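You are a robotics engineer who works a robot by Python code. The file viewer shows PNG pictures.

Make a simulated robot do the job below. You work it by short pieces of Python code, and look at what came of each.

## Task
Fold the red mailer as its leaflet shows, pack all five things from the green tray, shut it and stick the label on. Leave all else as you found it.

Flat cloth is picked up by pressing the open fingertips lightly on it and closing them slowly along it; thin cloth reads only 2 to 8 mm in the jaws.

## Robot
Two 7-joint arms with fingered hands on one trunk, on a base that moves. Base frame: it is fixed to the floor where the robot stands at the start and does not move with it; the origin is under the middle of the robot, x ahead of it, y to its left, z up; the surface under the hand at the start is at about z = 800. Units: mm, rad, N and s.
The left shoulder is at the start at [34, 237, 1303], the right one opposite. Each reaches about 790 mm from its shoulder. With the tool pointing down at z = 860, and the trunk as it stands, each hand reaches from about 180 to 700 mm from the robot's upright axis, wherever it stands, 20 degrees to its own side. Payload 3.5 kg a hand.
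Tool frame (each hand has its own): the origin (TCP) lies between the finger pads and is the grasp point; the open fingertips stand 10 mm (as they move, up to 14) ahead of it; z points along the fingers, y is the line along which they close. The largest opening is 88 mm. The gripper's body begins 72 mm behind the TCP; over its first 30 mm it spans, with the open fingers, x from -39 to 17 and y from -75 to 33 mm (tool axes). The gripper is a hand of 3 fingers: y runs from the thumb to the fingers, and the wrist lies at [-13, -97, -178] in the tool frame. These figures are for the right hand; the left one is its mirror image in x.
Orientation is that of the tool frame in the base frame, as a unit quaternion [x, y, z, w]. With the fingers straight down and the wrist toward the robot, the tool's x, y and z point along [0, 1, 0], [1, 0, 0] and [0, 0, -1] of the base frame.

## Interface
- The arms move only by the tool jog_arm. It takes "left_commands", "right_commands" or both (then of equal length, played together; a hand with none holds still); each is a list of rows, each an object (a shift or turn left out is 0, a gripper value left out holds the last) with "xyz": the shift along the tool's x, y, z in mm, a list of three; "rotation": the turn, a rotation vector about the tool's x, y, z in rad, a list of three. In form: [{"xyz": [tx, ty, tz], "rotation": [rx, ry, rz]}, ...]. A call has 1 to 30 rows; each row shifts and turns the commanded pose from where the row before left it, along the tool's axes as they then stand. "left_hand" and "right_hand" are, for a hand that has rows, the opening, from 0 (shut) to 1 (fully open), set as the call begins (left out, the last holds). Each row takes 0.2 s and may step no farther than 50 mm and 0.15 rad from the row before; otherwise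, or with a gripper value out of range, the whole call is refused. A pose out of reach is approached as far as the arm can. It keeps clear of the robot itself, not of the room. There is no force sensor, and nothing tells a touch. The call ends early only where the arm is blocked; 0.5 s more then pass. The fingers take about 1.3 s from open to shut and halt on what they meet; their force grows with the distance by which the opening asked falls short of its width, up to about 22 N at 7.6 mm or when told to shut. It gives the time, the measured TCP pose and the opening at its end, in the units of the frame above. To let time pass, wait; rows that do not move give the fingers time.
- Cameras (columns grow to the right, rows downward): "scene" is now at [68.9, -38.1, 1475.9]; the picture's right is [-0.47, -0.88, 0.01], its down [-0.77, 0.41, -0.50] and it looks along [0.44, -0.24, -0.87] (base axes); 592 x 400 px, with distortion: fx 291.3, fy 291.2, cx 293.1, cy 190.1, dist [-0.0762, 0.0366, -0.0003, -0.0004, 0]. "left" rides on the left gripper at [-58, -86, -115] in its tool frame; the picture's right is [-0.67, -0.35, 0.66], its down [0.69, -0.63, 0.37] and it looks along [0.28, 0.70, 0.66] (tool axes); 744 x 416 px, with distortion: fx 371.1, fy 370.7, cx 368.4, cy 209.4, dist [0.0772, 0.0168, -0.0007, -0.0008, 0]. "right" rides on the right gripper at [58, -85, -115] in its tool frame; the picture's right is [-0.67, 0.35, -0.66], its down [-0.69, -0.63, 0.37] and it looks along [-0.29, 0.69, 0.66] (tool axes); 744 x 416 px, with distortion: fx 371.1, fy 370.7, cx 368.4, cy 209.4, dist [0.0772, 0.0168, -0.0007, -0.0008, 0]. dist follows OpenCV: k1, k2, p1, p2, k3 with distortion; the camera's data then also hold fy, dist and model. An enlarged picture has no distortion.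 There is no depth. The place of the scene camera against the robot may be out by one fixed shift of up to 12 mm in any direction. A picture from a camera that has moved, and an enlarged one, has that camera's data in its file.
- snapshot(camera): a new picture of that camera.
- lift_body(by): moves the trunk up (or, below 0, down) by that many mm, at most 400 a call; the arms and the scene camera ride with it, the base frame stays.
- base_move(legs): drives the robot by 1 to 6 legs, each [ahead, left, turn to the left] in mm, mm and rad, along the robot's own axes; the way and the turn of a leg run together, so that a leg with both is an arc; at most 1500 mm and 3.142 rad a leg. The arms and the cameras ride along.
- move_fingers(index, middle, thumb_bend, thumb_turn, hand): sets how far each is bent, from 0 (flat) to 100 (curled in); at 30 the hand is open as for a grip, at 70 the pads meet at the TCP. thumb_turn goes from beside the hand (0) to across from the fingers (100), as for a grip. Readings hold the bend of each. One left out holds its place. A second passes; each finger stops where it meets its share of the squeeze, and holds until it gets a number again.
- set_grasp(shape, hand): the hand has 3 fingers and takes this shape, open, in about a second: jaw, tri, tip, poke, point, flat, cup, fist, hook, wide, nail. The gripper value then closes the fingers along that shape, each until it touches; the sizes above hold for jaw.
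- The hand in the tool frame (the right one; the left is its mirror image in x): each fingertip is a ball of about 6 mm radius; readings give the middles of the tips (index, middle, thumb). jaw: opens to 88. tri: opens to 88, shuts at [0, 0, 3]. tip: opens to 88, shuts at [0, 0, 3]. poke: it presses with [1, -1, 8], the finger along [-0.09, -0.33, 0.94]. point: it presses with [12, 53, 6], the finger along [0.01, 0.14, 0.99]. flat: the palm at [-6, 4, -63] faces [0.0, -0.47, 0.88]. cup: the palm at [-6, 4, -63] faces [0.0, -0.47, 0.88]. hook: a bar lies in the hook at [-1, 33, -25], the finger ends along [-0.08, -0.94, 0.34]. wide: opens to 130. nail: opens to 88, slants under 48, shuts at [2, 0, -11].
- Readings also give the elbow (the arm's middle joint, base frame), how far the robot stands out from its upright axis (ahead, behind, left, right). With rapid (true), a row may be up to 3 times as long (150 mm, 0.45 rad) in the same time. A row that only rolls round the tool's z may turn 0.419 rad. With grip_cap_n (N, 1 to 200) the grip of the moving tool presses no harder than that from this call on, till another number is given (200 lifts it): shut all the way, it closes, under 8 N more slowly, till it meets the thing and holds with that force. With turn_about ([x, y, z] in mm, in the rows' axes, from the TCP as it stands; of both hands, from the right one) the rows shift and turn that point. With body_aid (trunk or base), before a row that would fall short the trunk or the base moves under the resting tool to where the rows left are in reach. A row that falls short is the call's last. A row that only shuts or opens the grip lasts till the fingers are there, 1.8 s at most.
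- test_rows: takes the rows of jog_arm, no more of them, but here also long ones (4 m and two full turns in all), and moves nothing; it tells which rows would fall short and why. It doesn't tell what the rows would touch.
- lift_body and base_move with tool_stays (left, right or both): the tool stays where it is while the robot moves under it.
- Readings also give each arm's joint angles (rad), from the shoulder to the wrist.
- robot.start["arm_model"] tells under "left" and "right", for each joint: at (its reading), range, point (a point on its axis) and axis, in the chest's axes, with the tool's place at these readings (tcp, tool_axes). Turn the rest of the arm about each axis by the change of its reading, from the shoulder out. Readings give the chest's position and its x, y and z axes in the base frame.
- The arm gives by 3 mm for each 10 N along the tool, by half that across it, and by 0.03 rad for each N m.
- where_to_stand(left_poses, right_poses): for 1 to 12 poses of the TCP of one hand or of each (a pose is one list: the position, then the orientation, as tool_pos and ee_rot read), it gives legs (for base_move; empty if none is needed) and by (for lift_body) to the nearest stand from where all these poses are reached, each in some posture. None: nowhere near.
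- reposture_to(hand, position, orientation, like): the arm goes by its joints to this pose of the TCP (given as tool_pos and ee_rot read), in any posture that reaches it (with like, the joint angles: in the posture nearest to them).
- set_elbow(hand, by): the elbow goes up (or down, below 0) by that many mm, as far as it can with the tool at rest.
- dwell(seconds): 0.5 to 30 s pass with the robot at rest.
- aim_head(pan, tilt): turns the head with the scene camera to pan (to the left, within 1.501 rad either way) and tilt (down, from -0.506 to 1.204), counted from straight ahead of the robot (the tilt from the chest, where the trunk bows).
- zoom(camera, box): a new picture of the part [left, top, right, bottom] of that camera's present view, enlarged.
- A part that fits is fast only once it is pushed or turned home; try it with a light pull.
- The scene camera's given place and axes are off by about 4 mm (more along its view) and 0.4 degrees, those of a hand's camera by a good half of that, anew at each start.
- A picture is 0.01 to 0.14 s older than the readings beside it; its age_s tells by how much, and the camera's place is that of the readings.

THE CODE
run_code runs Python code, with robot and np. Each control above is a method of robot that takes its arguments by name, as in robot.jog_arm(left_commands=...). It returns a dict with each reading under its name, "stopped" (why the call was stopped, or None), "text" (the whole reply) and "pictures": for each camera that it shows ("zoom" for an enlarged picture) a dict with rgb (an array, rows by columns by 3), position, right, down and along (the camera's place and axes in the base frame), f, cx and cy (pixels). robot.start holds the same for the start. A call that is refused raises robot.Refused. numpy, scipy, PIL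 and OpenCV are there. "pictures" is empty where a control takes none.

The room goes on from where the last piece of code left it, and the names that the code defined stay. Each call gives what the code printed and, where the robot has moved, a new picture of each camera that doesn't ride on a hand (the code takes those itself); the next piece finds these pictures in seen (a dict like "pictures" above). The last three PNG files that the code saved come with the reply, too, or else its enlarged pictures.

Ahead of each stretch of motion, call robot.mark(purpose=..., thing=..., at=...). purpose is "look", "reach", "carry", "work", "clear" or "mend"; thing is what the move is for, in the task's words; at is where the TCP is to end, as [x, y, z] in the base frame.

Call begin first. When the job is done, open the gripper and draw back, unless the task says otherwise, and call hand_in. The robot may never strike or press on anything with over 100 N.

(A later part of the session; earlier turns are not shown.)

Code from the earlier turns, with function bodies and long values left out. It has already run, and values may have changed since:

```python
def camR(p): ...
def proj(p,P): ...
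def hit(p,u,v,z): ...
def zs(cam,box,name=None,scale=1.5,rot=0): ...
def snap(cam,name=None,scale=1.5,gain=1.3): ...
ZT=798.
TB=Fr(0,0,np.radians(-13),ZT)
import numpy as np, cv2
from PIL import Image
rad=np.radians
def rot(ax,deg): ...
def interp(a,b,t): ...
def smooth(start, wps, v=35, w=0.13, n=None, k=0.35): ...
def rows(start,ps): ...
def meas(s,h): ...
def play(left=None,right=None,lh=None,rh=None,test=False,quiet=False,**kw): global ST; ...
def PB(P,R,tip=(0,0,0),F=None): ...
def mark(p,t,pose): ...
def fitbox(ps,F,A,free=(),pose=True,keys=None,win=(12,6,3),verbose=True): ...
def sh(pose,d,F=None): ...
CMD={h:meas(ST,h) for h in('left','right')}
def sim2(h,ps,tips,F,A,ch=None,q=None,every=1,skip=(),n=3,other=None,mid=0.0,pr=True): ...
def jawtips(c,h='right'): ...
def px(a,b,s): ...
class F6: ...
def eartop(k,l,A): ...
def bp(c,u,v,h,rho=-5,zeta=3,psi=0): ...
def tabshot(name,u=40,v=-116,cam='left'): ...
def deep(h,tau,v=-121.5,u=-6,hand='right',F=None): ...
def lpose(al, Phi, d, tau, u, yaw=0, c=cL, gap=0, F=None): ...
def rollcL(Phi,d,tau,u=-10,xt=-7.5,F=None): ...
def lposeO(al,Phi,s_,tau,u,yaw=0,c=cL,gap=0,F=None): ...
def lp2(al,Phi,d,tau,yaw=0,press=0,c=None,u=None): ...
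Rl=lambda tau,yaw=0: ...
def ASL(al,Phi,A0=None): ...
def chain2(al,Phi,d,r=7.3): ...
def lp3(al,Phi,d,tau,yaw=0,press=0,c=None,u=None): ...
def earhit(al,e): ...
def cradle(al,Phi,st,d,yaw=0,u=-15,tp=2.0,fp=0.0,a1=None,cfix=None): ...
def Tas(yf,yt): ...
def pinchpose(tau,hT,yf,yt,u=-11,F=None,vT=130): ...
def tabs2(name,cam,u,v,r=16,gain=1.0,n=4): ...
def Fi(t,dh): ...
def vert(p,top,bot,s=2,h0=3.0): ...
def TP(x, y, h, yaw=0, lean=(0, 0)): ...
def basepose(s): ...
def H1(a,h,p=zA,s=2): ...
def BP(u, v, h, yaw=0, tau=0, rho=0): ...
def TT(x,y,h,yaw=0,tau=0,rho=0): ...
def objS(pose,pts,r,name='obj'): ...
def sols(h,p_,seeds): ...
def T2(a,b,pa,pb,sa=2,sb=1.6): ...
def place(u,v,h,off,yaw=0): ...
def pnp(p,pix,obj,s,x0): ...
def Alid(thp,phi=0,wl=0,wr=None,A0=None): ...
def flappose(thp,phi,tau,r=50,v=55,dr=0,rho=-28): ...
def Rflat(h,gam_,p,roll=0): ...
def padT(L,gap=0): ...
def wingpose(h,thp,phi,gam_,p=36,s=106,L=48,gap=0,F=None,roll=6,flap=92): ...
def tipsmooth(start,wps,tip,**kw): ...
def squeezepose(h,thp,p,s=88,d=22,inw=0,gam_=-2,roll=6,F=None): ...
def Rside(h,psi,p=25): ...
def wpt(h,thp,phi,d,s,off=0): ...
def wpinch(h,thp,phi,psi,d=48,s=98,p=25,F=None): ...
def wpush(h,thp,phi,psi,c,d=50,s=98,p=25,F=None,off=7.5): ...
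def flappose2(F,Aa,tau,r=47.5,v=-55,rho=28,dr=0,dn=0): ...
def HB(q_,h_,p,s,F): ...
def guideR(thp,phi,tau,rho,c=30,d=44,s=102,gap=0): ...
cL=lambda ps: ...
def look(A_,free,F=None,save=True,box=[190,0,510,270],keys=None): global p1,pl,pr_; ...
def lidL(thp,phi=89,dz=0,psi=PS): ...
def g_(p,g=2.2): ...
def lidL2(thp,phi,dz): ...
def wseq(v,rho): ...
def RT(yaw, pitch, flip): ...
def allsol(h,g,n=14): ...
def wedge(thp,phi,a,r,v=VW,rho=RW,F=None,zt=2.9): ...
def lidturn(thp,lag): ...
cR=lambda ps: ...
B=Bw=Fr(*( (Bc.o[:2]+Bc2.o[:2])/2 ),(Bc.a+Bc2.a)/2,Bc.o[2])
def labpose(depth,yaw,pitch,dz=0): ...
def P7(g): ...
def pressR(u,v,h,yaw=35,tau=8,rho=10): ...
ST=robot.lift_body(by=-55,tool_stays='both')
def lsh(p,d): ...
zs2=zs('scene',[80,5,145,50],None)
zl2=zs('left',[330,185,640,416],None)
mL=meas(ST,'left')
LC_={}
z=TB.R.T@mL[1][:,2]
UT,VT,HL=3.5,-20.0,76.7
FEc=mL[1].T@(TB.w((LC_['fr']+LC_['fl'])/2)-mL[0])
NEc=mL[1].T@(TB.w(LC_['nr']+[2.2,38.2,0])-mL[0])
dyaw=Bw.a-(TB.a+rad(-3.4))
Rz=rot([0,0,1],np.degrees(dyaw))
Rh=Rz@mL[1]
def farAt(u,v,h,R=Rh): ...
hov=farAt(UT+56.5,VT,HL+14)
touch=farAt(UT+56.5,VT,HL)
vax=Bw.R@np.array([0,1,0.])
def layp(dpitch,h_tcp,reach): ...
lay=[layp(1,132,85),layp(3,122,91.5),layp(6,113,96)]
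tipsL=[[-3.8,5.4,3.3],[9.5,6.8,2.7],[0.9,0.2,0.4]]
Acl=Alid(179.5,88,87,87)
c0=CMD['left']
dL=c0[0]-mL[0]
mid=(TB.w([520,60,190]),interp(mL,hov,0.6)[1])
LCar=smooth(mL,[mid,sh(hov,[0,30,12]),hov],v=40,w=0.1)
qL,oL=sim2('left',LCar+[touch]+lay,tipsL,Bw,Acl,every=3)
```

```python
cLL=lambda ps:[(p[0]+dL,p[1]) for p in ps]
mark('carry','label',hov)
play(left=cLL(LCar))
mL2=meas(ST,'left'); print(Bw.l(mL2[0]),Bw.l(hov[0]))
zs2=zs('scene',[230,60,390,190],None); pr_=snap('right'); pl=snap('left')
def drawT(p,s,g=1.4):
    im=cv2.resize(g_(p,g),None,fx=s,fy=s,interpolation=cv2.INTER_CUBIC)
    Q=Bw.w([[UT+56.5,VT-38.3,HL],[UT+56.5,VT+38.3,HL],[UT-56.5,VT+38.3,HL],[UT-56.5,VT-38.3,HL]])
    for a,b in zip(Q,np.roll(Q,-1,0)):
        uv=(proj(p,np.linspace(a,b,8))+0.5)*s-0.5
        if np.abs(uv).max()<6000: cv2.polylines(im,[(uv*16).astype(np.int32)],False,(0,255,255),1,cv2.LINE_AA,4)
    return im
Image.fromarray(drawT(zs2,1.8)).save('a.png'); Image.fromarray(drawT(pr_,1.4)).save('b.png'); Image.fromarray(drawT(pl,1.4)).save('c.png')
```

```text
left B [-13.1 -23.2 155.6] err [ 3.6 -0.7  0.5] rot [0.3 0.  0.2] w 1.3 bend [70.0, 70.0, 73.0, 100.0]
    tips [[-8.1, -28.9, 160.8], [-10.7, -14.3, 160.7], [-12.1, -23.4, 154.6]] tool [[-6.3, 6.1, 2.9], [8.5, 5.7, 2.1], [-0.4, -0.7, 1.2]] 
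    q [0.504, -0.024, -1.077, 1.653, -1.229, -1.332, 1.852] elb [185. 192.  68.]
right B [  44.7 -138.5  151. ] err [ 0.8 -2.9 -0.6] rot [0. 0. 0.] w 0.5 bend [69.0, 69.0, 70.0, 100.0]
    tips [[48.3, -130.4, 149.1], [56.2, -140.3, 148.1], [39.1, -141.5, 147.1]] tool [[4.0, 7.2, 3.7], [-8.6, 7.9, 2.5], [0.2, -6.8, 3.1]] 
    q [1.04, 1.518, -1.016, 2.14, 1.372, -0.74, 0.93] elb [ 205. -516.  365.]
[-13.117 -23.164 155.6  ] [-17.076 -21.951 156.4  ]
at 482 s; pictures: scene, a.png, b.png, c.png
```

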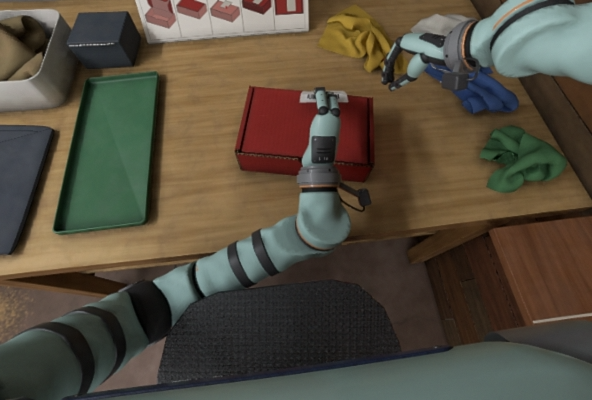

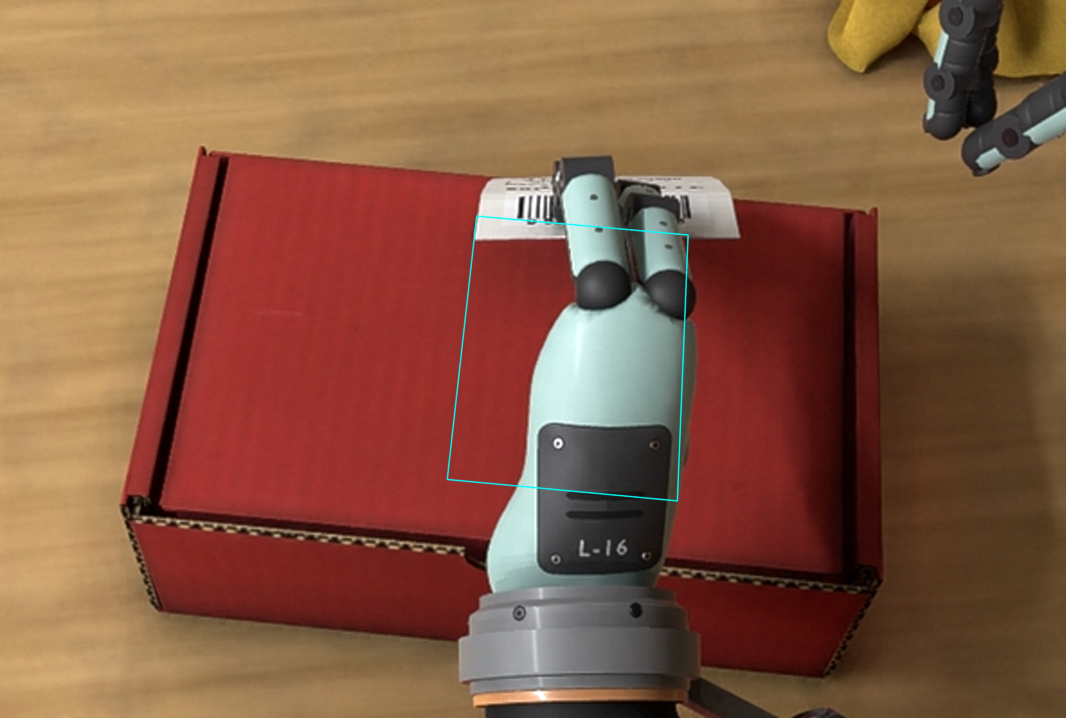

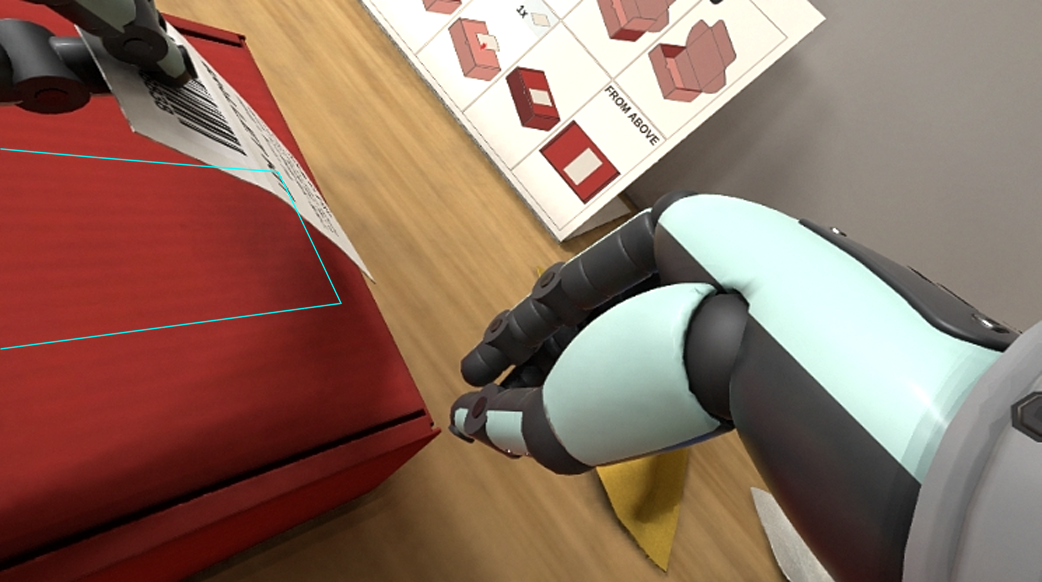

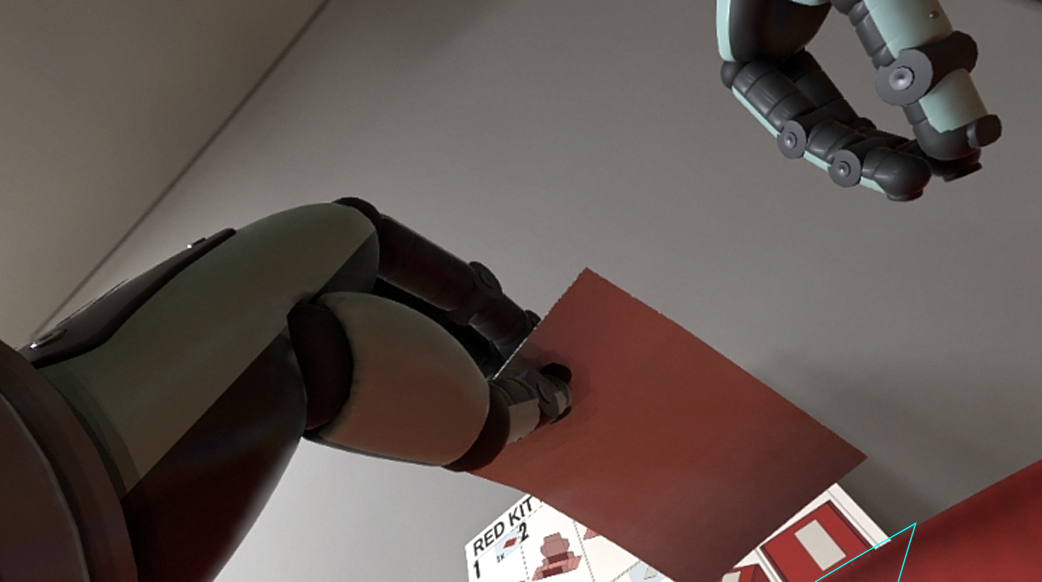

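```python
def TBx(a_,b_,pa,pb,sa,sb):
    r=T2(a_,b_,pa,pb,sa,sb); return Bw.l(TB.w(r[0])).round(1),r[1]
print('nr',TBx((739,238),(586,268),zs2,pl,1.8,1.4),TBx((133,131),(586,268),pr_,pl,1.4,1.4))
print('fr',TBx((374,281),(868,457),pr_,pl,1.4,1.4))
zs3=zs('scene',[290,75,360,120],None); Image.fromarray(cv2.resize(g_(zs3,1.2),None,fx=2,fy=2,interpolation=cv2.INTER_CUBIC)).save('a.png')
zr3=zs('right',[20,0,300,220],None); Image.fromarray(cv2.resize(g_(zr3,1.3),None,fx=1.6,fy=1.6,interpolation=cv2.INTER_CUBIC)).save('b.png')
zl3=zs('left',[320,180,650,416],None); Image.fromarray(cv2.resize(g_(zl3,1.4),None,fx=1.5,fy=1.5,interpolation=cv2.INTER_CUBIC)).save('c.png')
```

```text
nr (array([-19.7, -60.4, 165. ]), 0.9) (array([-22.3, -60. , 163.7]), 0.5)
fr (array([ 67.4, -60.7,  94.7]), 0.5)
at 482 s; pictures: a.png, b.png, c.png
```

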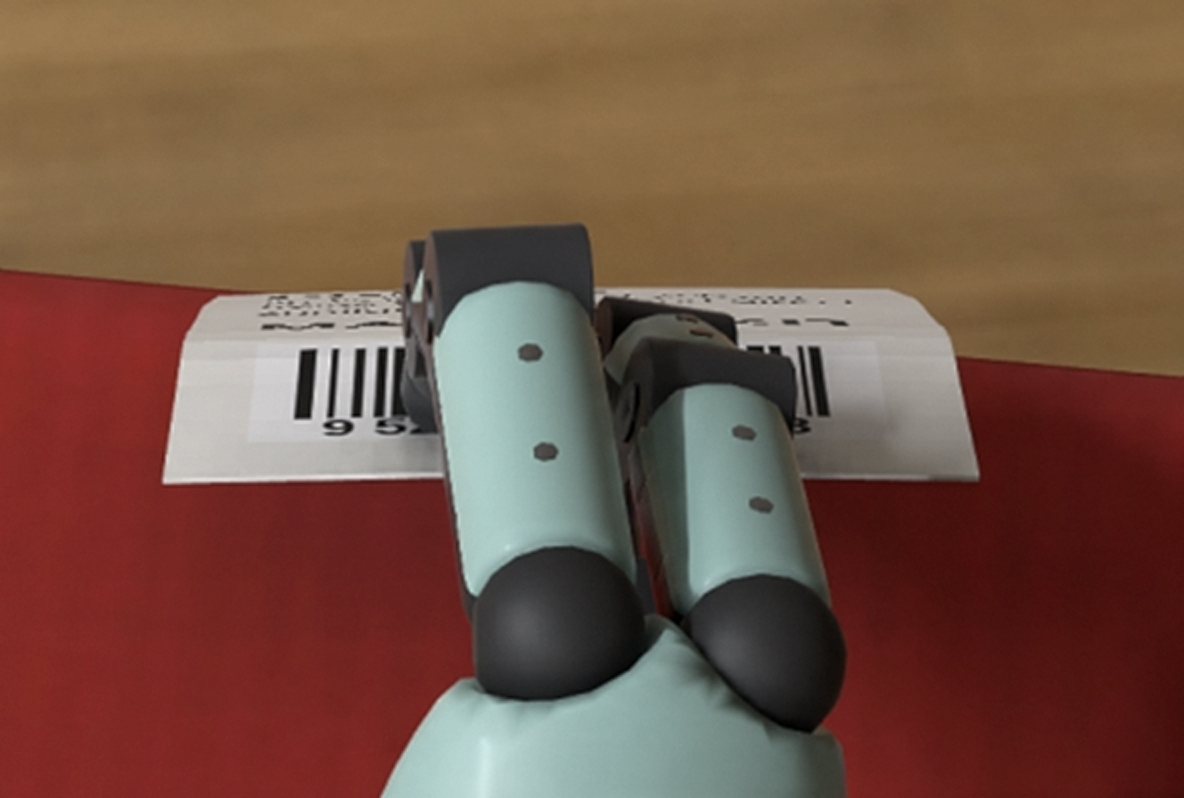

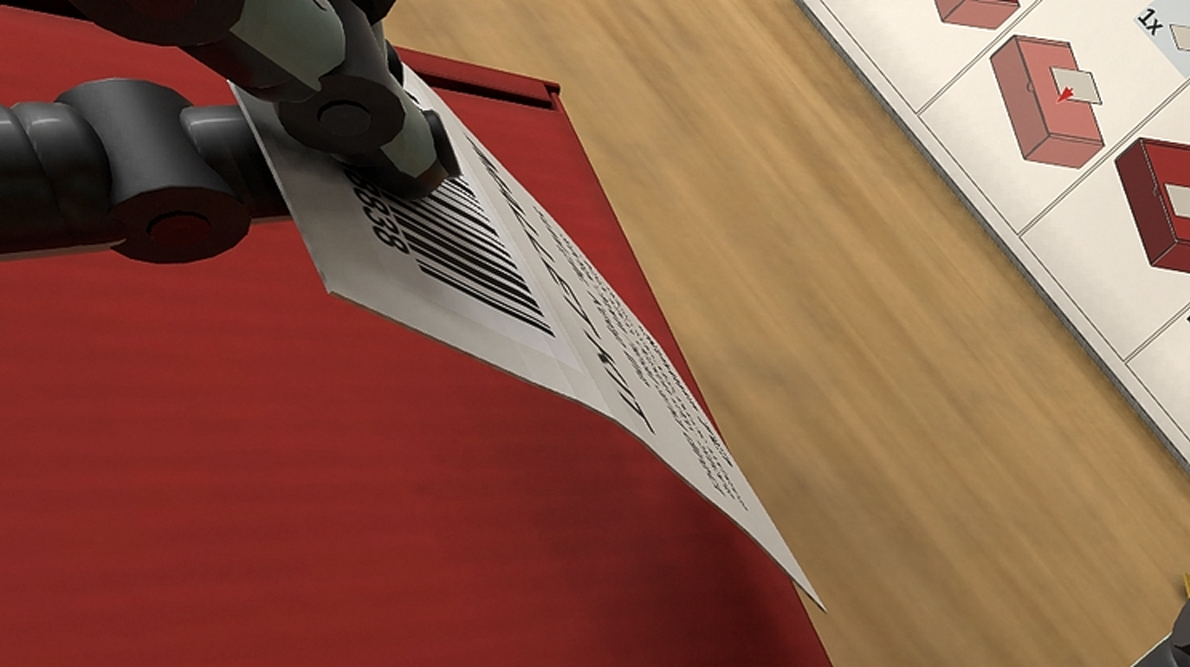

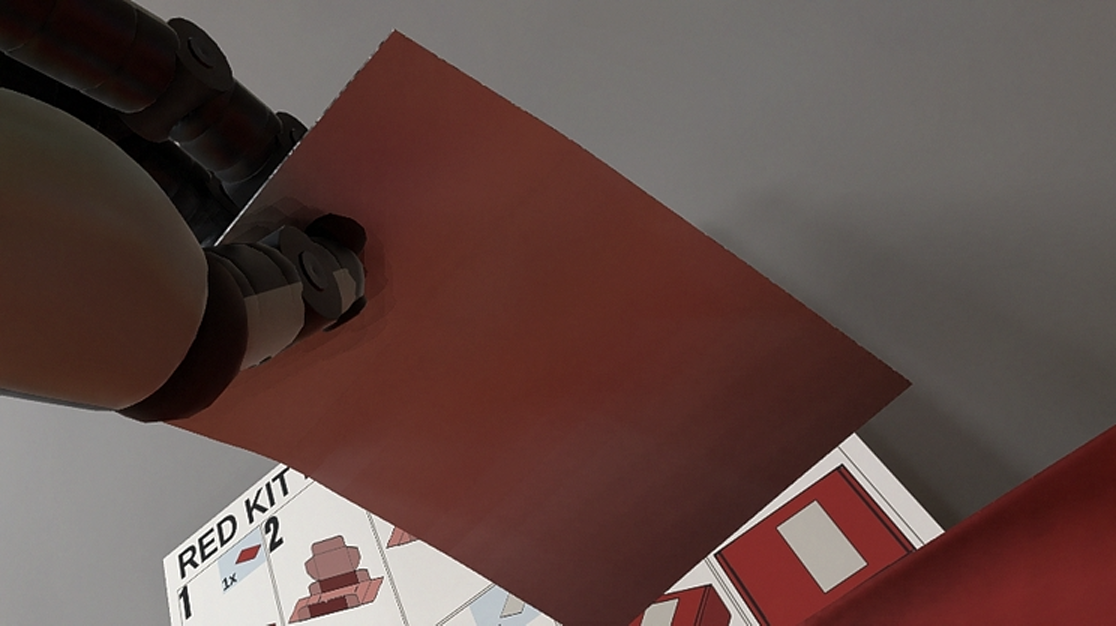

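```python
def ray(p,q_,s):
    u=(q_[0]+0.5)/s-0.5; v=(q_[1]+0.5)/s-0.5
    a=hit(p,u,v,ZT+76); b=hit(p,u,v,ZT+160); return np.array(a),np.array(b)-np.array(a)
nr=np.mean([TBx((979,481),(395,30),zs3,zl3,2,1.5)[0],TBx((330,292),(395,30),zr3,zl3,1.6,1.5)[0],TBx((330,292),(979,481),zr3,zs3,1.6,2)[0]],0)
print([TBx((979,481),(395,30),zs3,zl3,2,1.5),TBx((330,292),(395,30),zr3,zl3,1.6,1.5),TBx((330,292),(979,481),zr3,zs3,1.6,2)])
fr=TBx((826,611),(912,383),zr3,zl3,1.6,1.5); print('fr',fr); fr=fr[0]
def raypts(p,q_,s):
    u=(q_[0]+0.5)/s-0.5; v=(q_[1]+0.5)/s-0.5; R=camR(p); d=R.T@np.array([(u-p['cx'])/p['f'],(v-p['cy'])/p['f'],1.0]); return Bw.l(p['position']),Bw.R.T@d
o,d=raypts(zs3,(979,481),2); t=(nr-o)@d/(d@d); nrS=o+t*d
o,d=raypts(zs3,(163,484),2)
ts=np.linspace(t-40,t+40,801); Q=o+ts[:,None]*d; e=(fr-nr)/np.linalg.norm(fr-nr)
i=np.argmin(np.abs((Q-nrS)@np.array([np.cos(rad(29)),0,-np.sin(rad(29))]))); print('nl',Q[i]+nr-nrS,np.linalg.norm(Q[i]-nrS))
# far edge direction: in the plane through the left camera and the imaged edge, perpendicular to the long edge
o,d1=raypts(zl3,(912,383),1.5); _,d2=raypts(zl3,(627,626),1.5); n=np.cross(d1,d2); w=np.cross(n,np.array([np.cos(rad(44)),0,-np.sin(rad(44))])); w/=np.linalg.norm(w)*np.sign(w[1]); print('far edge dir',w,'fl',fr+76.5*w)
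o,d1=raypts(zl3,(395,30),1.5); _,d2=raypts(zl3,(218,244),1.5); n=np.cross(d1,d2); w2_=np.cross(n,np.array([np.cos(rad(29)),0,-np.sin(rad(29))])); w2_/=np.linalg.norm(w2_)*np.sign(w2_[1]); print('near edge dir',w2_,'nl',nr+76.5*w2_)
Bq,_=fitbox([zs2],Bw,Acl,free=(),keys=['front','outR','outL','topL','topR','back','lid'],win=(5,3,2)); print(Bw.l(Bq.o),np.degrees(Bq.a-Bw.a))
Bq,_=fitbox([pr_],Bw,Acl,free=(),keys=['outR','outL','topL','topR','back','lid'],win=(5,3,2)); print(Bw.l(Bq.o),np.degrees(Bq.a-Bw.a))
```

```text
Traceback (most recent call last):
  File "code363", line 3, in TBx
    r=T2(a_,b_,pa,pb,sa,sb); return Bw.l(TB.w(r[0])).round(1),r[1]
  File "code261", line 2, in T2
    X,e=tri([(pa,*px(*a,sa)),(pb,*px(*b,sb))]); return TB.l(X).round(1).tolist(),float(e[0])
        ~~~^^^^^^^^^^^^^^^^^^^^^^^^^^^^^^^^^^^
  File "code5", line 26, in tri
    r=ray(p,u,v); M=np.eye(3)-np.outer(r,r); A+=M; b+=M@p['position']
  File "code364", line 3, in ray
    u=(q_[0]+0.5)/s-0.5; v=(q_[1]+0.5)/s-0.5
       ~~^^^
TypeError: 'float' object is not subscriptable
at 482 s; pictures: none, as the robot has not moved
```

```python
def ray(p,u,v):
    if 'dist' in p and p['dist'] is not None and np.any(p['dist']):
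        K=np.array([[p['f'],0,p['cx']],[0,p.get('fy',p['f']),p['cy']],[0,0,1.]])
        x,y=cv2.undistortPoints(np.array([[[u,v]]],float),K,np.array(p['dist'],float))[0,0]
    else: x,y=(u-p['cx'])/p['f'],(v-p['cy'])/p.get('fy',p['f'])
    d=camR(p).T@np.array([x,y,1.0]); return d/np.linalg.norm(d)
for p_ in (pl,zs3): print(proj(p_,p_['position']+200*ray(p_,100.,80.)))
res=[TBx((979,481),(395,30),zs3,zl3,2,1.5),TBx((330,292),(395,30),zr3,zl3,1.6,1.5),TBx((330,292),(979,481),zr3,zs3,1.6,2)]; print(res)
nr=np.mean([r[0] for r in res],0)
fr=TBx((826,611),(912,383),zr3,zl3,1.6,1.5); print('fr',fr); fr=fr[0]
def raypts(p,q_,s): return Bw.l(p['position']),Bw.R.T@ray(p,*px(*q_,s))
o,d=raypts(zs3,(979,481),2); t=(nr-o)@d/(d@d); nrS=o+t*d
o,d=raypts(zs3,(163,484),2)
ts=np.linspace(t-40,t+40,801); Q=o+ts[:,None]*d
i=np.argmin(np.abs((Q-nrS)@np.array([np.cos(rad(29)),0,-np.sin(rad(29))]))); print('nl',Q[i]+nr-nrS,np.linalg.norm(Q[i]-nrS))
o,d1=raypts(zl3,(912,383),1.5); _,d2=raypts(zl3,(627,626),1.5); n=np.cross(d1,d2); w=np.cross(n,np.array([np.cos(rad(44)),0,-np.sin(rad(44))])); w/=np.linalg.norm(w)*np.sign(w[1]); print('far edge dir',w,'fl',fr+76.5*w)
o,d1=raypts(zl3,(395,30),1.5); _,d2=raypts(zl3,(218,244),1.5); n=np.cross(d1,d2); w2_=np.cross(n,np.array([np.cos(rad(29)),0,-np.sin(rad(29))])); w2_/=np.linalg.norm(w2_)*np.sign(w2_[1]); print('near edge dir',w2_,'nl',nr+76.5*w2_)
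Bq,_=fitbox([zs2],Bw,Acl,free=(),keys=['front','outR','outL','topL','topR','back','lid'],win=(5,3,2)); print(Bw.l(Bq.o),np.degrees(Bq.a-Bw.a))
Bq,_=fitbox([pr_],Bw,Acl,free=(),keys=['outR','outL','topL','topR','back','lid'],win=(5,3,2)); print(Bw.l(Bq.o),np.degrees(Bq.a-Bw.a))
```

```text
[[100.  80.]]
[[100.  80.]]
[(array([-19.8, -60.6, 164.8]), 0.8), (array([-22.2, -60.1, 163.7]), 0.4), (array([-22.2, -61.3, 166.3]), 1.1)]
fr (array([ 67.8, -61.1,  94.6]), 0.0)
nl [-24.864  15.389 158.589] 76.39832637864106
far edge dir [-0.074  0.994 -0.076] fl [62.149 14.966 88.748]
near edge dir [-0.031  0.998 -0.056] nl [-23.784  15.675 160.633]
fit n 220 med 1.02 TB [488.7 -88.7] ang -12.4 {}
[ 1.084 -0.745  0.   ] -0.22222363621195482
fit n 115 med 0.18 TB [484.6 -92.3] ang -12.37 {}
[-2.173 -5.133  0.   ] -0.1906809761001477
at 482 s; pictures: none, as the robot has not moved
```

```python
C=np.array([Bw.l(TB.w(np.r_[H1(q_,77.5,zs2,1.8)[:2],77.5])) for q_ in ((199,151),(877,212),(122,504),(882,582))]); print(C.round(1),C.mean(0))
Cl=np.array([Bw.l(TB.w(np.r_[H1(q_,76.7,zs2,1.8)[:2],76.7])) for q_ in ((229,157),(848,211),(159,508),(843,569))]); print(Cl.round(1),Cl.mean(0))
wv=np.array([-0.055,0.996,-0.074]); wv/=np.linalg.norm(wv)
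axc=np.cross(wv,[0,1,0]); ang=np.degrees(np.arcsin(np.linalg.norm(axc))); axc/=np.linalg.norm(axc); print(axc,ang)
Rc=rot(Bw.R@axc,ang); Rh=Rc@mL2[1]
FEc=mL2[1].T@(Bw.w(fr+38.2*wv)-mL2[0]); NEc=mL2[1].T@(Bw.w(nr+38.2*wv)-mL2[0]); print(FEc,NEc)
d=Bw.R.T@Rh@(FEc-NEc); print('axis after',d,np.degrees(np.arctan2(d[1],d[0])))
```

```text
[[  78.   122.2   77.5]
 [  77.6 -126.6   77.5]
 [ -74.7  123.2   77.5]
 [ -77.2 -125.5   77.5]] [ 0.911 -1.678 77.5  ]
[[  77.1  111.1   76.7]
 [  77.6 -116.3   76.7]
 [ -74.5  111.1   76.7]
 [ -73.3 -113.1   76.7]] [ 1.751 -1.778 76.7  ]
[ 0.803  0.    -0.597] 5.28886320614058
[ -9.86  -42.629  91.495] [  1.831   3.786 -11.523]
axis after [ 89.184  -0.133 -70.354] -0.08537978909226959
at 482 s; pictures: none, as the robot has not moved
```

```python
UT,VT=1.5,-21.3
dL=CMD['left'][0]-mL2[0]
touch=farAt(UT+56.5,VT,HL+0.5,Rh); tv=Bw.l(touch[0]); print(tv)
def layp(dpitch,H,reach): return (Bw.w([UT+56.5-reach,tv[1],HL+H]),rot(vax,dpitch)@Rh)
lay=[farAt(UT+57.5,VT,HL+8,Rh),touch,layp(0.5,55,85.2),layp(1.5,45,91),layp(3,37,93.8),layp(4,31,95)]
curR=meas(ST,'right'); CMD['right']=curR
PY=(70,0,2)
overR=pressR(40,VT,HL+5.5+20,*PY)
RP=smooth(curR,[(Bw.w([46,-70,132]),interp(curR,overR,0.65)[1]),overR],v=30,w=0.12); print(len(RP))
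qL,oL=sim2('left',lay,tipsL,Bw,Acl,every=5)
print('open'); sim2('left',lay[-1:],jawtips(25,'left'),Bw,Acl,q=qL)
qR,oR=sim2('right',RP,jawtips(14),Bw,Acl,other=oL,n=1)
s=robot.test_rows(left_commands=rows(CMD['left'],cLL(lay+[lay[-1]]*(len(RP)-len(lay)))),right_commands=rows(curR,RP+[RP[-1]]*(len(lay)-len(RP)))); print(s['text'].split('\n')[0])
if 'every' in s['text']:
    mark('carry','label (lay it on the lid)',lay[-1])
    play(left=cLL(lay),right=RP)
    zs2=zs('scene',[230,60,390,190],None); pr_=snap('right'); pl=snap('left')
    Image.fromarray(drawT(zs2,1.8)).save('a.png'); Image.fromarray(drawT(pr_,1.4)).save('b.png'); Image.fromarray(drawT(pl,1.4)).save('c.png')
```

```text
[-20.832 -21.789 141.004]
7
0 [ 0.51  0.04 -1.11  1.69 -1.22 -1.28  1.81] e0/0 elb [190. 213.  65.] wr [272. -60.  98.] [('table:wrist', 46), ('table:fore', 48), ('flap:thumb1', 50)] 
5 [ 0.44  0.05 -1.15  1.66 -1.23 -1.3   1.85] e0/0 elb [170. 219.  57.] wr [253. -56.  71.] [('front:thumb1', 15), ('lid:thumb2', 16), ('flap:thumb2', 16)] 
open
0 [ 0.44  0.05 -1.15  1.66 -1.23 -1.3   1.85] e0/0 elb [170. 219.  57.] wr [253. -56.  71.] [('flap:thumb2', 9), ('lid:thumb2', 9), ('front:thumb2', 10)] 
0 [ 1.06  1.48 -1.03  2.11  1.42 -0.75  0.84] e0/0 elb [ 216. -511.  360.] wr [ 417. -311.  308.] [('outR:thumbT', 60)] ('index2', 'indexT', 98)
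1 [ 1.1   1.41 -1.06  2.06  1.49 -0.78  0.71] e0/0 elb [ 233. -502.  352.] wr [ 430. -297.  306.] [('inR:thumbT', 55)] ('index2', 'indexT', 84)
2 [ 1.14  1.35 -1.08  2.02  1.56 -0.82  0.59] e0/0 elb [ 251. -492.  345.] wr [ 444. -282.  305.] [('lid:thumbT', 51)] ('index2', 'indexT', 76)
3 [ 1.18  1.27 -1.1   1.97  1.63 -0.86  0.48] e0/0 elb [ 268. -479.  337.] wr [ 457. -265.  302.] [('lid:thumbT', 45)] ('indexT', 'indexT', 70)
4 [ 1.21  1.19 -1.12  1.91  1.67 -0.91  0.38] e0/0 elb [ 286. -464.  329.] wr [ 470. -245.  296.] [('lid:thumbT', 36)] ('indexT', 'indexT', 62)
5 [ 1.23  1.1  -1.14  1.85  1.7  -0.95  0.3 ] e0/0 elb [ 305. -445.  319.] wr [ 482. -220.  287.] [('lid:thumbT', 24)] ('thumb2', 'indexT', 55)
6 [ 1.24  1.06 -1.16  1.82  1.71 -0.97  0.26] e0/0 elb [ 313. -435.  314.] wr [ 487. -209.  282.] [('lid:thumbT', 18)] ('thumb2', 'indexT', 51)
every row is in reach
left B [-38.6 -22.5 107.7] err [ 2.  -1.5  0.5] rot [0.  0.2 0.2] w 1.0 bend [70.0, 70.0, 73.0, 100.0]
    tips [[-33.5, -28.9, 112.1], [-35.4, -14.3, 113.2], [-37.7, -22.8, 106.6]] tool [[-6.3, 6.1, 2.9], [8.5, 5.7, 2.1], [-0.4, -0.7, 1.2]] 
    q [0.431, 0.051, -1.145, 1.677, -1.232, -1.295, 1.829] elb [166. 218.  56.]
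right B [ 39.6 -19.8 105.4] err [-0.5  1.5  0.2] rot [ 0.2 -0.2  0.4] w 0.5 bend [69.0, 69.0, 70.0, 100.0]
    tips [[38.1, -11.7, 101.9], [50.3, -15.2, 102.7], [37.0, -26.1, 102.3]] tool [[4.0, 7.2, 3.7], [-8.6, 7.9, 2.5], [0.2, -6.8, 3.1]] 
    q [1.239, 1.056, -1.145, 1.833, 1.705, -0.974, 0.271] elb [ 315. -434.  314.]
at 484 s; pictures: scene, a.png, b.png, c.png
```

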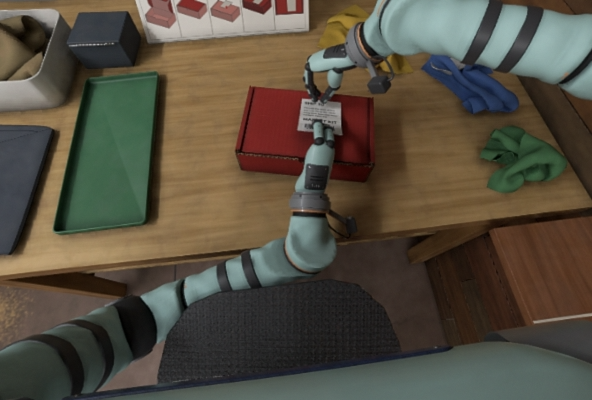

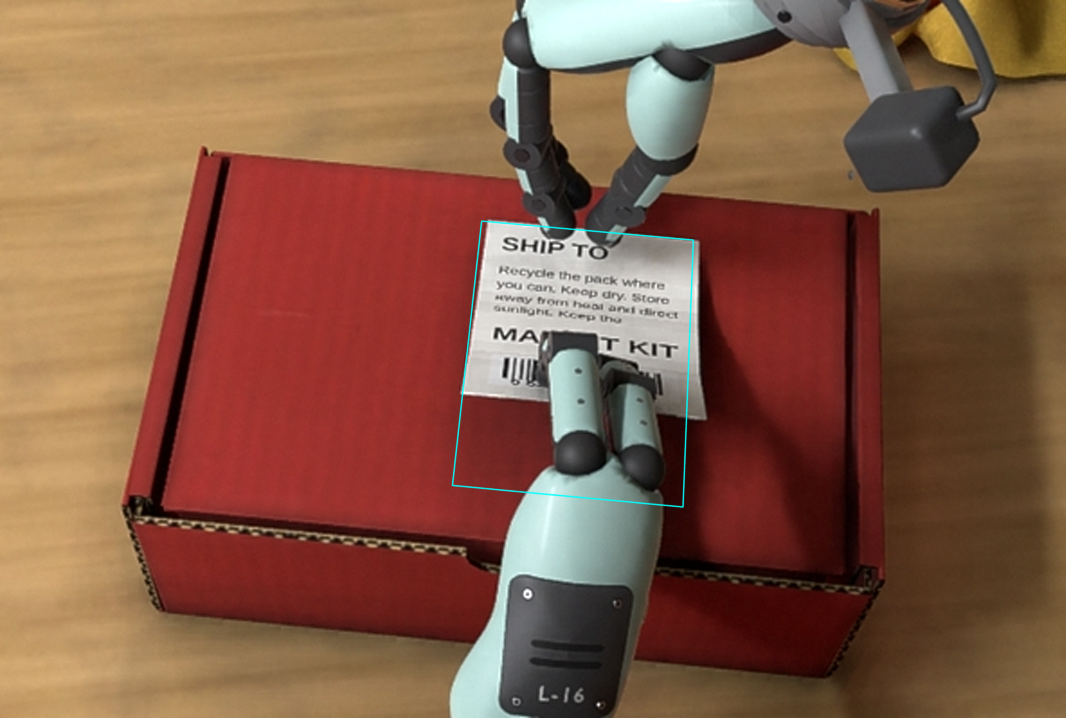

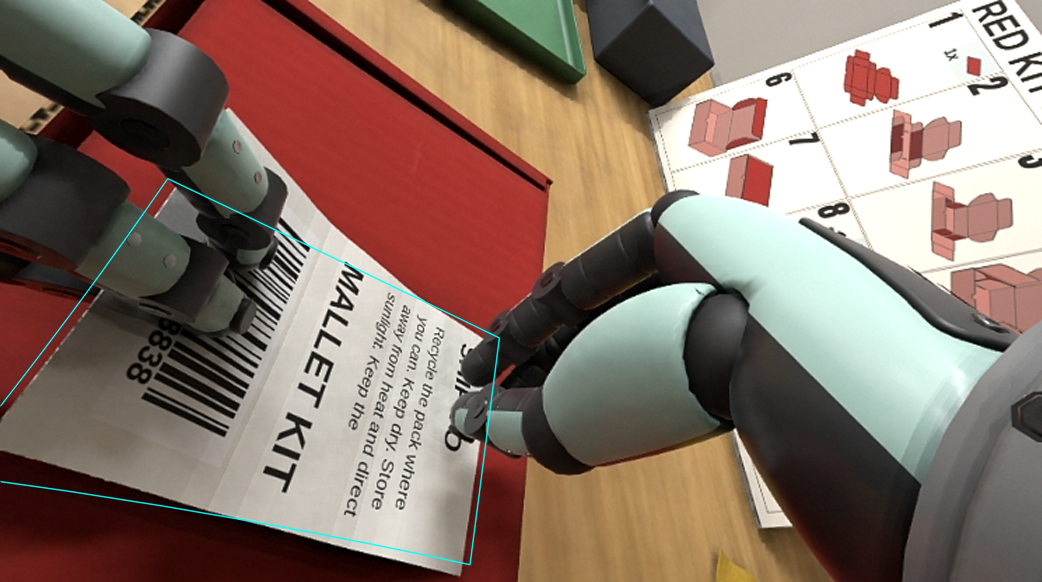

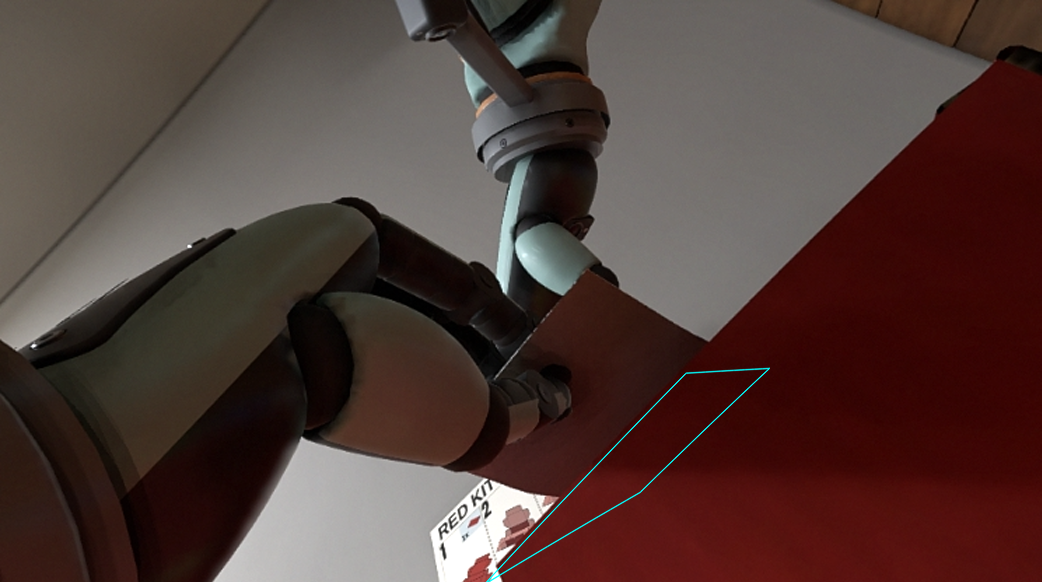

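```python
dR=CMD['right'][0]-meas(ST,'right')[0]
cR=lambda ps:[(p[0]+dR,p[1]) for p in ps]
PY=(70,0,2)
pin=pressR(39,VT,79.3,*PY)
mark('work','label (press its far end on)',pin)
play(right=cR([pressR(39.5,VT,90,*PY),pressR(39,VT,82.5,*PY),pin]))
mark('clear','label',CMD['left'])
play(left=[CMD['left']],lh=(26-13)/131)
zs2=zs('scene',[230,60,390,190],None); pr_=snap('right'); pl=snap('left')
Image.fromarray(drawT(zs2,1.8)).save('a.png'); Image.fromarray(drawT(pr_,1.4)).save('b.png'); Image.fromarray(drawT(pl,1.4)).save('c.png')
```

```text
left B [-38.4 -22.5 107.6] err [ 2.1 -1.4  0.4] rot [0.  0.2 0.2] w 1.0 bend [70.0, 70.0, 72.0, 100.0]
    tips [[-33.4, -28.8, 112.0], [-35.2, -14.2, 113.1], [-37.5, -22.7, 106.5]] tool [[-6.3, 6.1, 2.9], [8.5, 5.7, 2.1], [-0.4, -0.7, 1.2]] 
    q [0.433, 0.051, -1.143, 1.672, -1.232, -1.293, 1.833] elb [165. 221.  56.]
right B [ 39.3 -21.6  86.8] err [-0.3  1.2  4.7] rot [-0.2 -0.4  0.4] w 0.4 bend [69.0, 70.0, 70.0, 100.0]
    tips [[36.4, -14.5, 82.4], [50.0, -17.0, 84.1], [36.7, -27.9, 83.7]] tool [[5.0, 5.7, 4.5], [-8.6, 7.9, 2.5], [0.2, -6.8, 3.1]] 
    q [1.208, 1.038, -1.154, 1.813, 1.667, -0.951, 0.251] elb [ 312. -435.  301.]
left B [-38.9 -22.4 108. ] err [ 1.7 -1.4  0.8] rot [0.  0.2 0.2] w 11.2 bend [67.0, 67.0, 65.0, 100.0]
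    tips [[-31.9, -28.3, 116.5], [-32.7, -13.8, 117.3], [-40.6, -22.9, 99.6]] tool [[-5.5, 10.6, 3.5], [9.0, 10.2, 3.7], [-1.1, -8.5, 0.9]] 
    q [0.431, 0.051, -1.145, 1.676, -1.23, -1.293, 1.831] elb [165. 221.  56.]
right B [ 40.5 -20.9  85.6] err [0.9 1.9 3.5] rot [ 0.1 -0.5  0.4] w 3.8 bend [71.0, 71.0, 73.0, 100.0]
    tips [[37.0, -15.3, 82.9], [49.3, -21.7, 84.2], [39.3, -24.5, 84.5]] tool [[5.1, 4.1, 2.9], [-8.6, 2.2, 1.2], [-0.1, -3.8, 1.1]] 
    q [1.203, 1.038, -1.154, 1.812, 1.663, -0.946, 0.246] elb [ 312. -436.  301.]
at 486 s; pictures: scene, a.png, b.png, c.png
```

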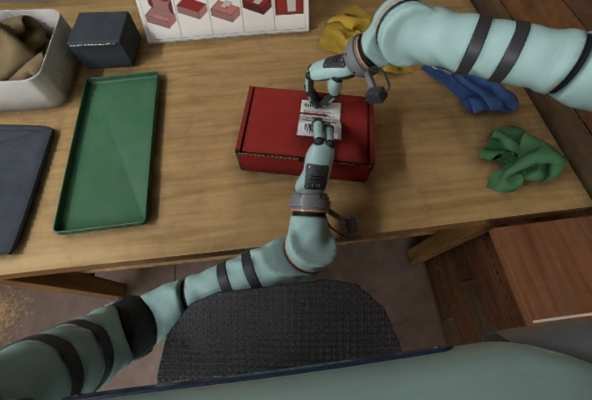

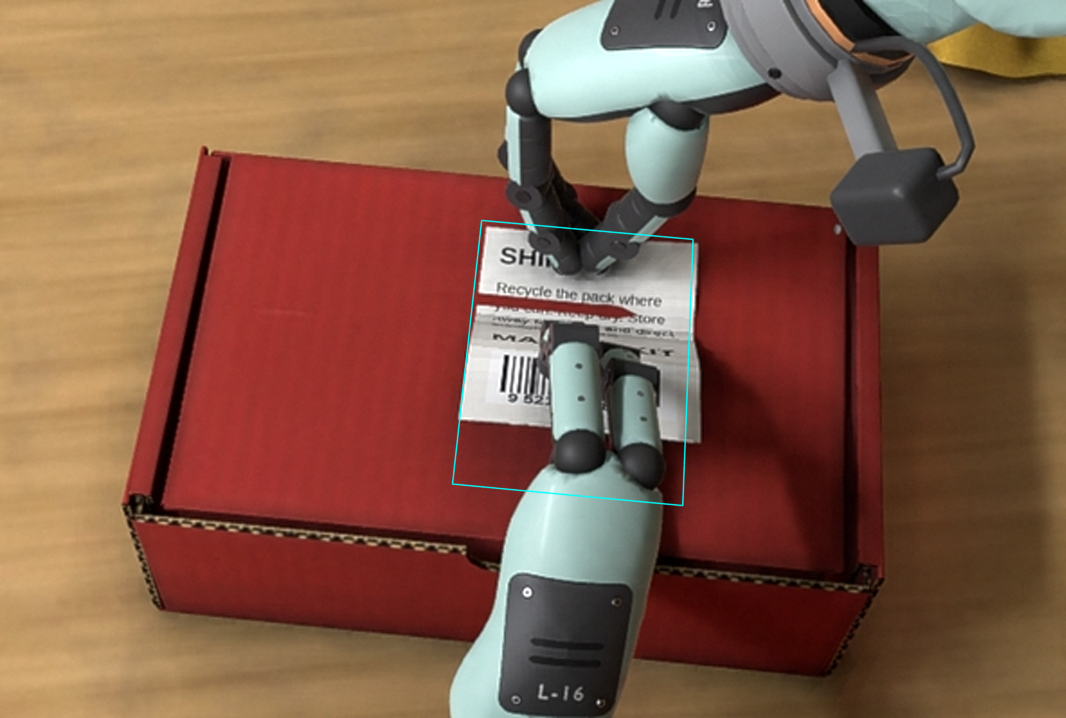

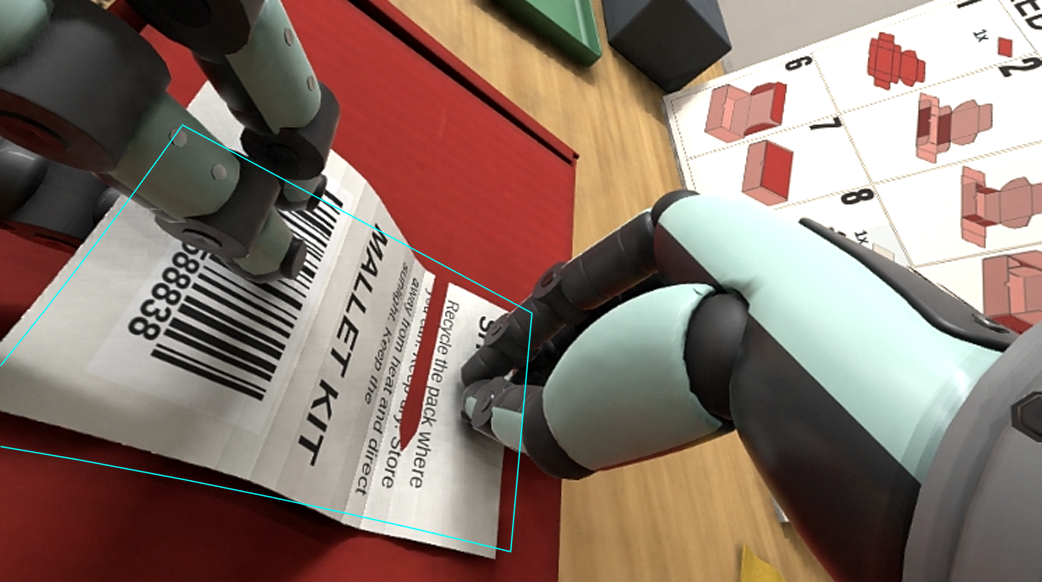

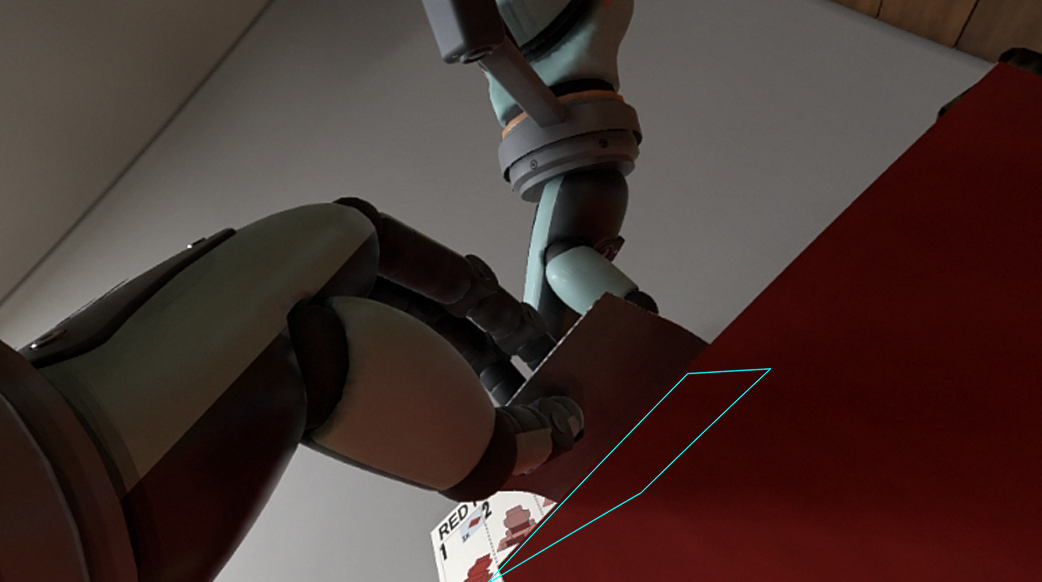

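```python
c0=CMD['left']
parkL=PB([430,215,205],RT(-5,28,False),[0,0,2.8],TB)
w1=sh(c0,[-30,0,0]); w2=(sh(c0,[-42,45,30])[0],interp(c0,parkL,0.2)[1])
LO=[sh(c0,[-10,0,0]),sh(c0,[-22,0,0])]+smooth(sh(c0,[-22,0,0]),[w1,w2,parkL],v=38,w=0.12); print(len(LO))
qL,oL=sim2('left',LO,jawtips(21,'left'),Bw,Acl,every=2,n=2)
s=robot.test_rows(left_commands=rows(c0,LO)); print(s['text'].split('\n')[0])
if 'every' in s['text']:
    mark('clear','label (left hand draws back)',parkL)
    play(left=LO,right=[sh(CMD['right'],[0,0,1.5])])
    zs2=zs('scene',[230,60,390,190],None); pr_=snap('right')
    Image.fromarray(drawT(zs2,1.8)).save('a.png'); Image.fromarray(drawT(pr_,1.4)).save('b.png')
```

```text
12
0 [ 0.41  0.06 -1.17  1.69 -1.25 -1.31  1.84] e0/0 elb [160. 224.  54.] wr [240. -52.  71.] [('flap:thumb2', 11), ('lid:thumb2', 11)] 
2 [ 0.36  0.11 -1.19  1.81 -1.23 -1.32  1.78] e0/0 elb [145. 240.  50.] wr [219. -36.  81.] [('front:thumb2', 22), ('flap:thumbT', 22)] 
4 [ 0.3   0.28 -1.11  2.1  -1.1  -1.28  1.63] e0/0 elb [134. 294.  52.] wr [217.  27. 119.] [('front:thumbT', 53), ('flap:thumbT', 54)] 
6 [ 0.24  0.47 -1.    2.32 -0.96 -1.24  1.57] e0/0 elb [120. 352.  66.] wr [220.  95. 146.] [('outL:thumbT', 73), ('front:thumbT', 74)] 
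8 [-0.01  0.48 -0.66  2.48 -0.84 -0.9   1.33] e0/0 elb [ 47. 365.  68.] wr [223. 162. 172.] [('outL:thumbT', 119), ('topL:thumbT', 120)] 
10 [-0.27 -0.37  0.02  2.48  0.96 -0.62 -0.83] e20/2 elb [-11. 133.  73.] wr [240. 229. 176.] [('table:fore', 133), ('table:wrist', 154)] 
11 [-0.21 -0.37  0.12  2.48  1.02 -0.69 -0.8 ] e24/2 elb [  2. 136.  68.] wr [243. 246. 178.] [('table:fore', 132), ('table:wrist', 159)] 
left hand would fall short: row 10, 11, 12 (row 10: joint 4 at its end (1 is at the shoulder); short by 21.0 mm and 0.017 rad; the last pose is in reach with the trunk moved by 50.0 mm; with body_aid the robot looks for a place from which the rows are in reach)
at 486 s; pictures: scene
```

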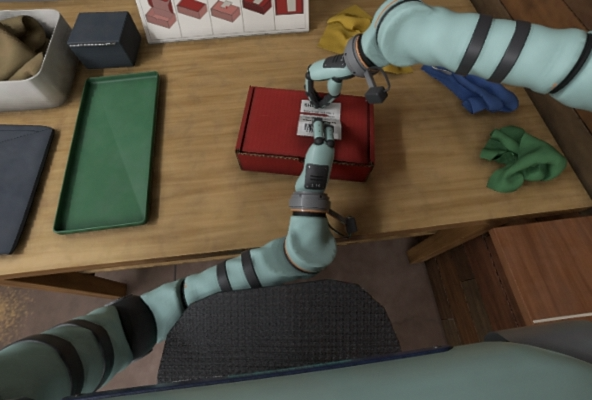

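```python
parkL=PB([520,200,190],RT(-5,28,False),[0,0,2.8],TB)
w2=(sh(c0,[-40,60,32])[0],interp(c0,parkL,0.2)[1])
LO1=[sh(c0,[-9,0,0]),sh(c0,[-21,0,0]),sh(c0,[-31,2,1])]
LO2=smooth(LO1[-1],[w2,parkL],v=38,w=0.12)
s=robot.test_rows(left_commands=rows(c0,LO1+LO2)); print(len(LO2),s['text'].split('\n')[0])
if 'every' in s['text']:
    mark('clear','label (left hand draws back)',parkL)
    play(left=LO1,right=[sh(CMD['right'],[0,0,1.5])])
    zs2=zs('scene',[230,60,390,190],None); pr_=snap('right')
    Image.fromarray(drawT(zs2,1.8)).save('a.png'); Image.fromarray(drawT(pr_,1.4)).save('b.png')
```

```text
10 every row is in reach
left B [-69.7 -19.6 109.5] err [ 1.8 -0.5  1.3] rot [0.1 0.1 0. ] w 9.4 bend [67.0, 67.0, 65.0, 100.0]
    tips [[-62.7, -25.4, 118.0], [-63.6, -11.0, 118.8], [-70.5, -20.4, 104.6]] tool [[-5.5, 10.6, 3.5], [9.0, 10.2, 3.7], [-1.2, -4.8, 0.7]] 
    q [0.377, 0.084, -1.201, 1.759, -1.241, -1.339, 1.81] elb [149. 231.  48.]
right B [ 38.9 -20.9  87.1] err [-0.8  1.9  3.5] rot [-0.1 -0.4  0.4] w 1.8 bend [71.0, 71.0, 72.0, 100.0]
    tips [[35.4, -14.6, 84.0], [48.1, -19.8, 85.1], [37.6, -24.9, 85.1]] tool [[5.3, 4.8, 3.3], [-8.4, 4.2, 1.8], [-0.2, -4.2, 2.0]] 
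    q [1.203, 1.04, -1.154, 1.815, 1.663, -0.948, 0.25] elb [ 312. -436.  301.]
at 488 s; pictures: scene, a.png, b.png
```

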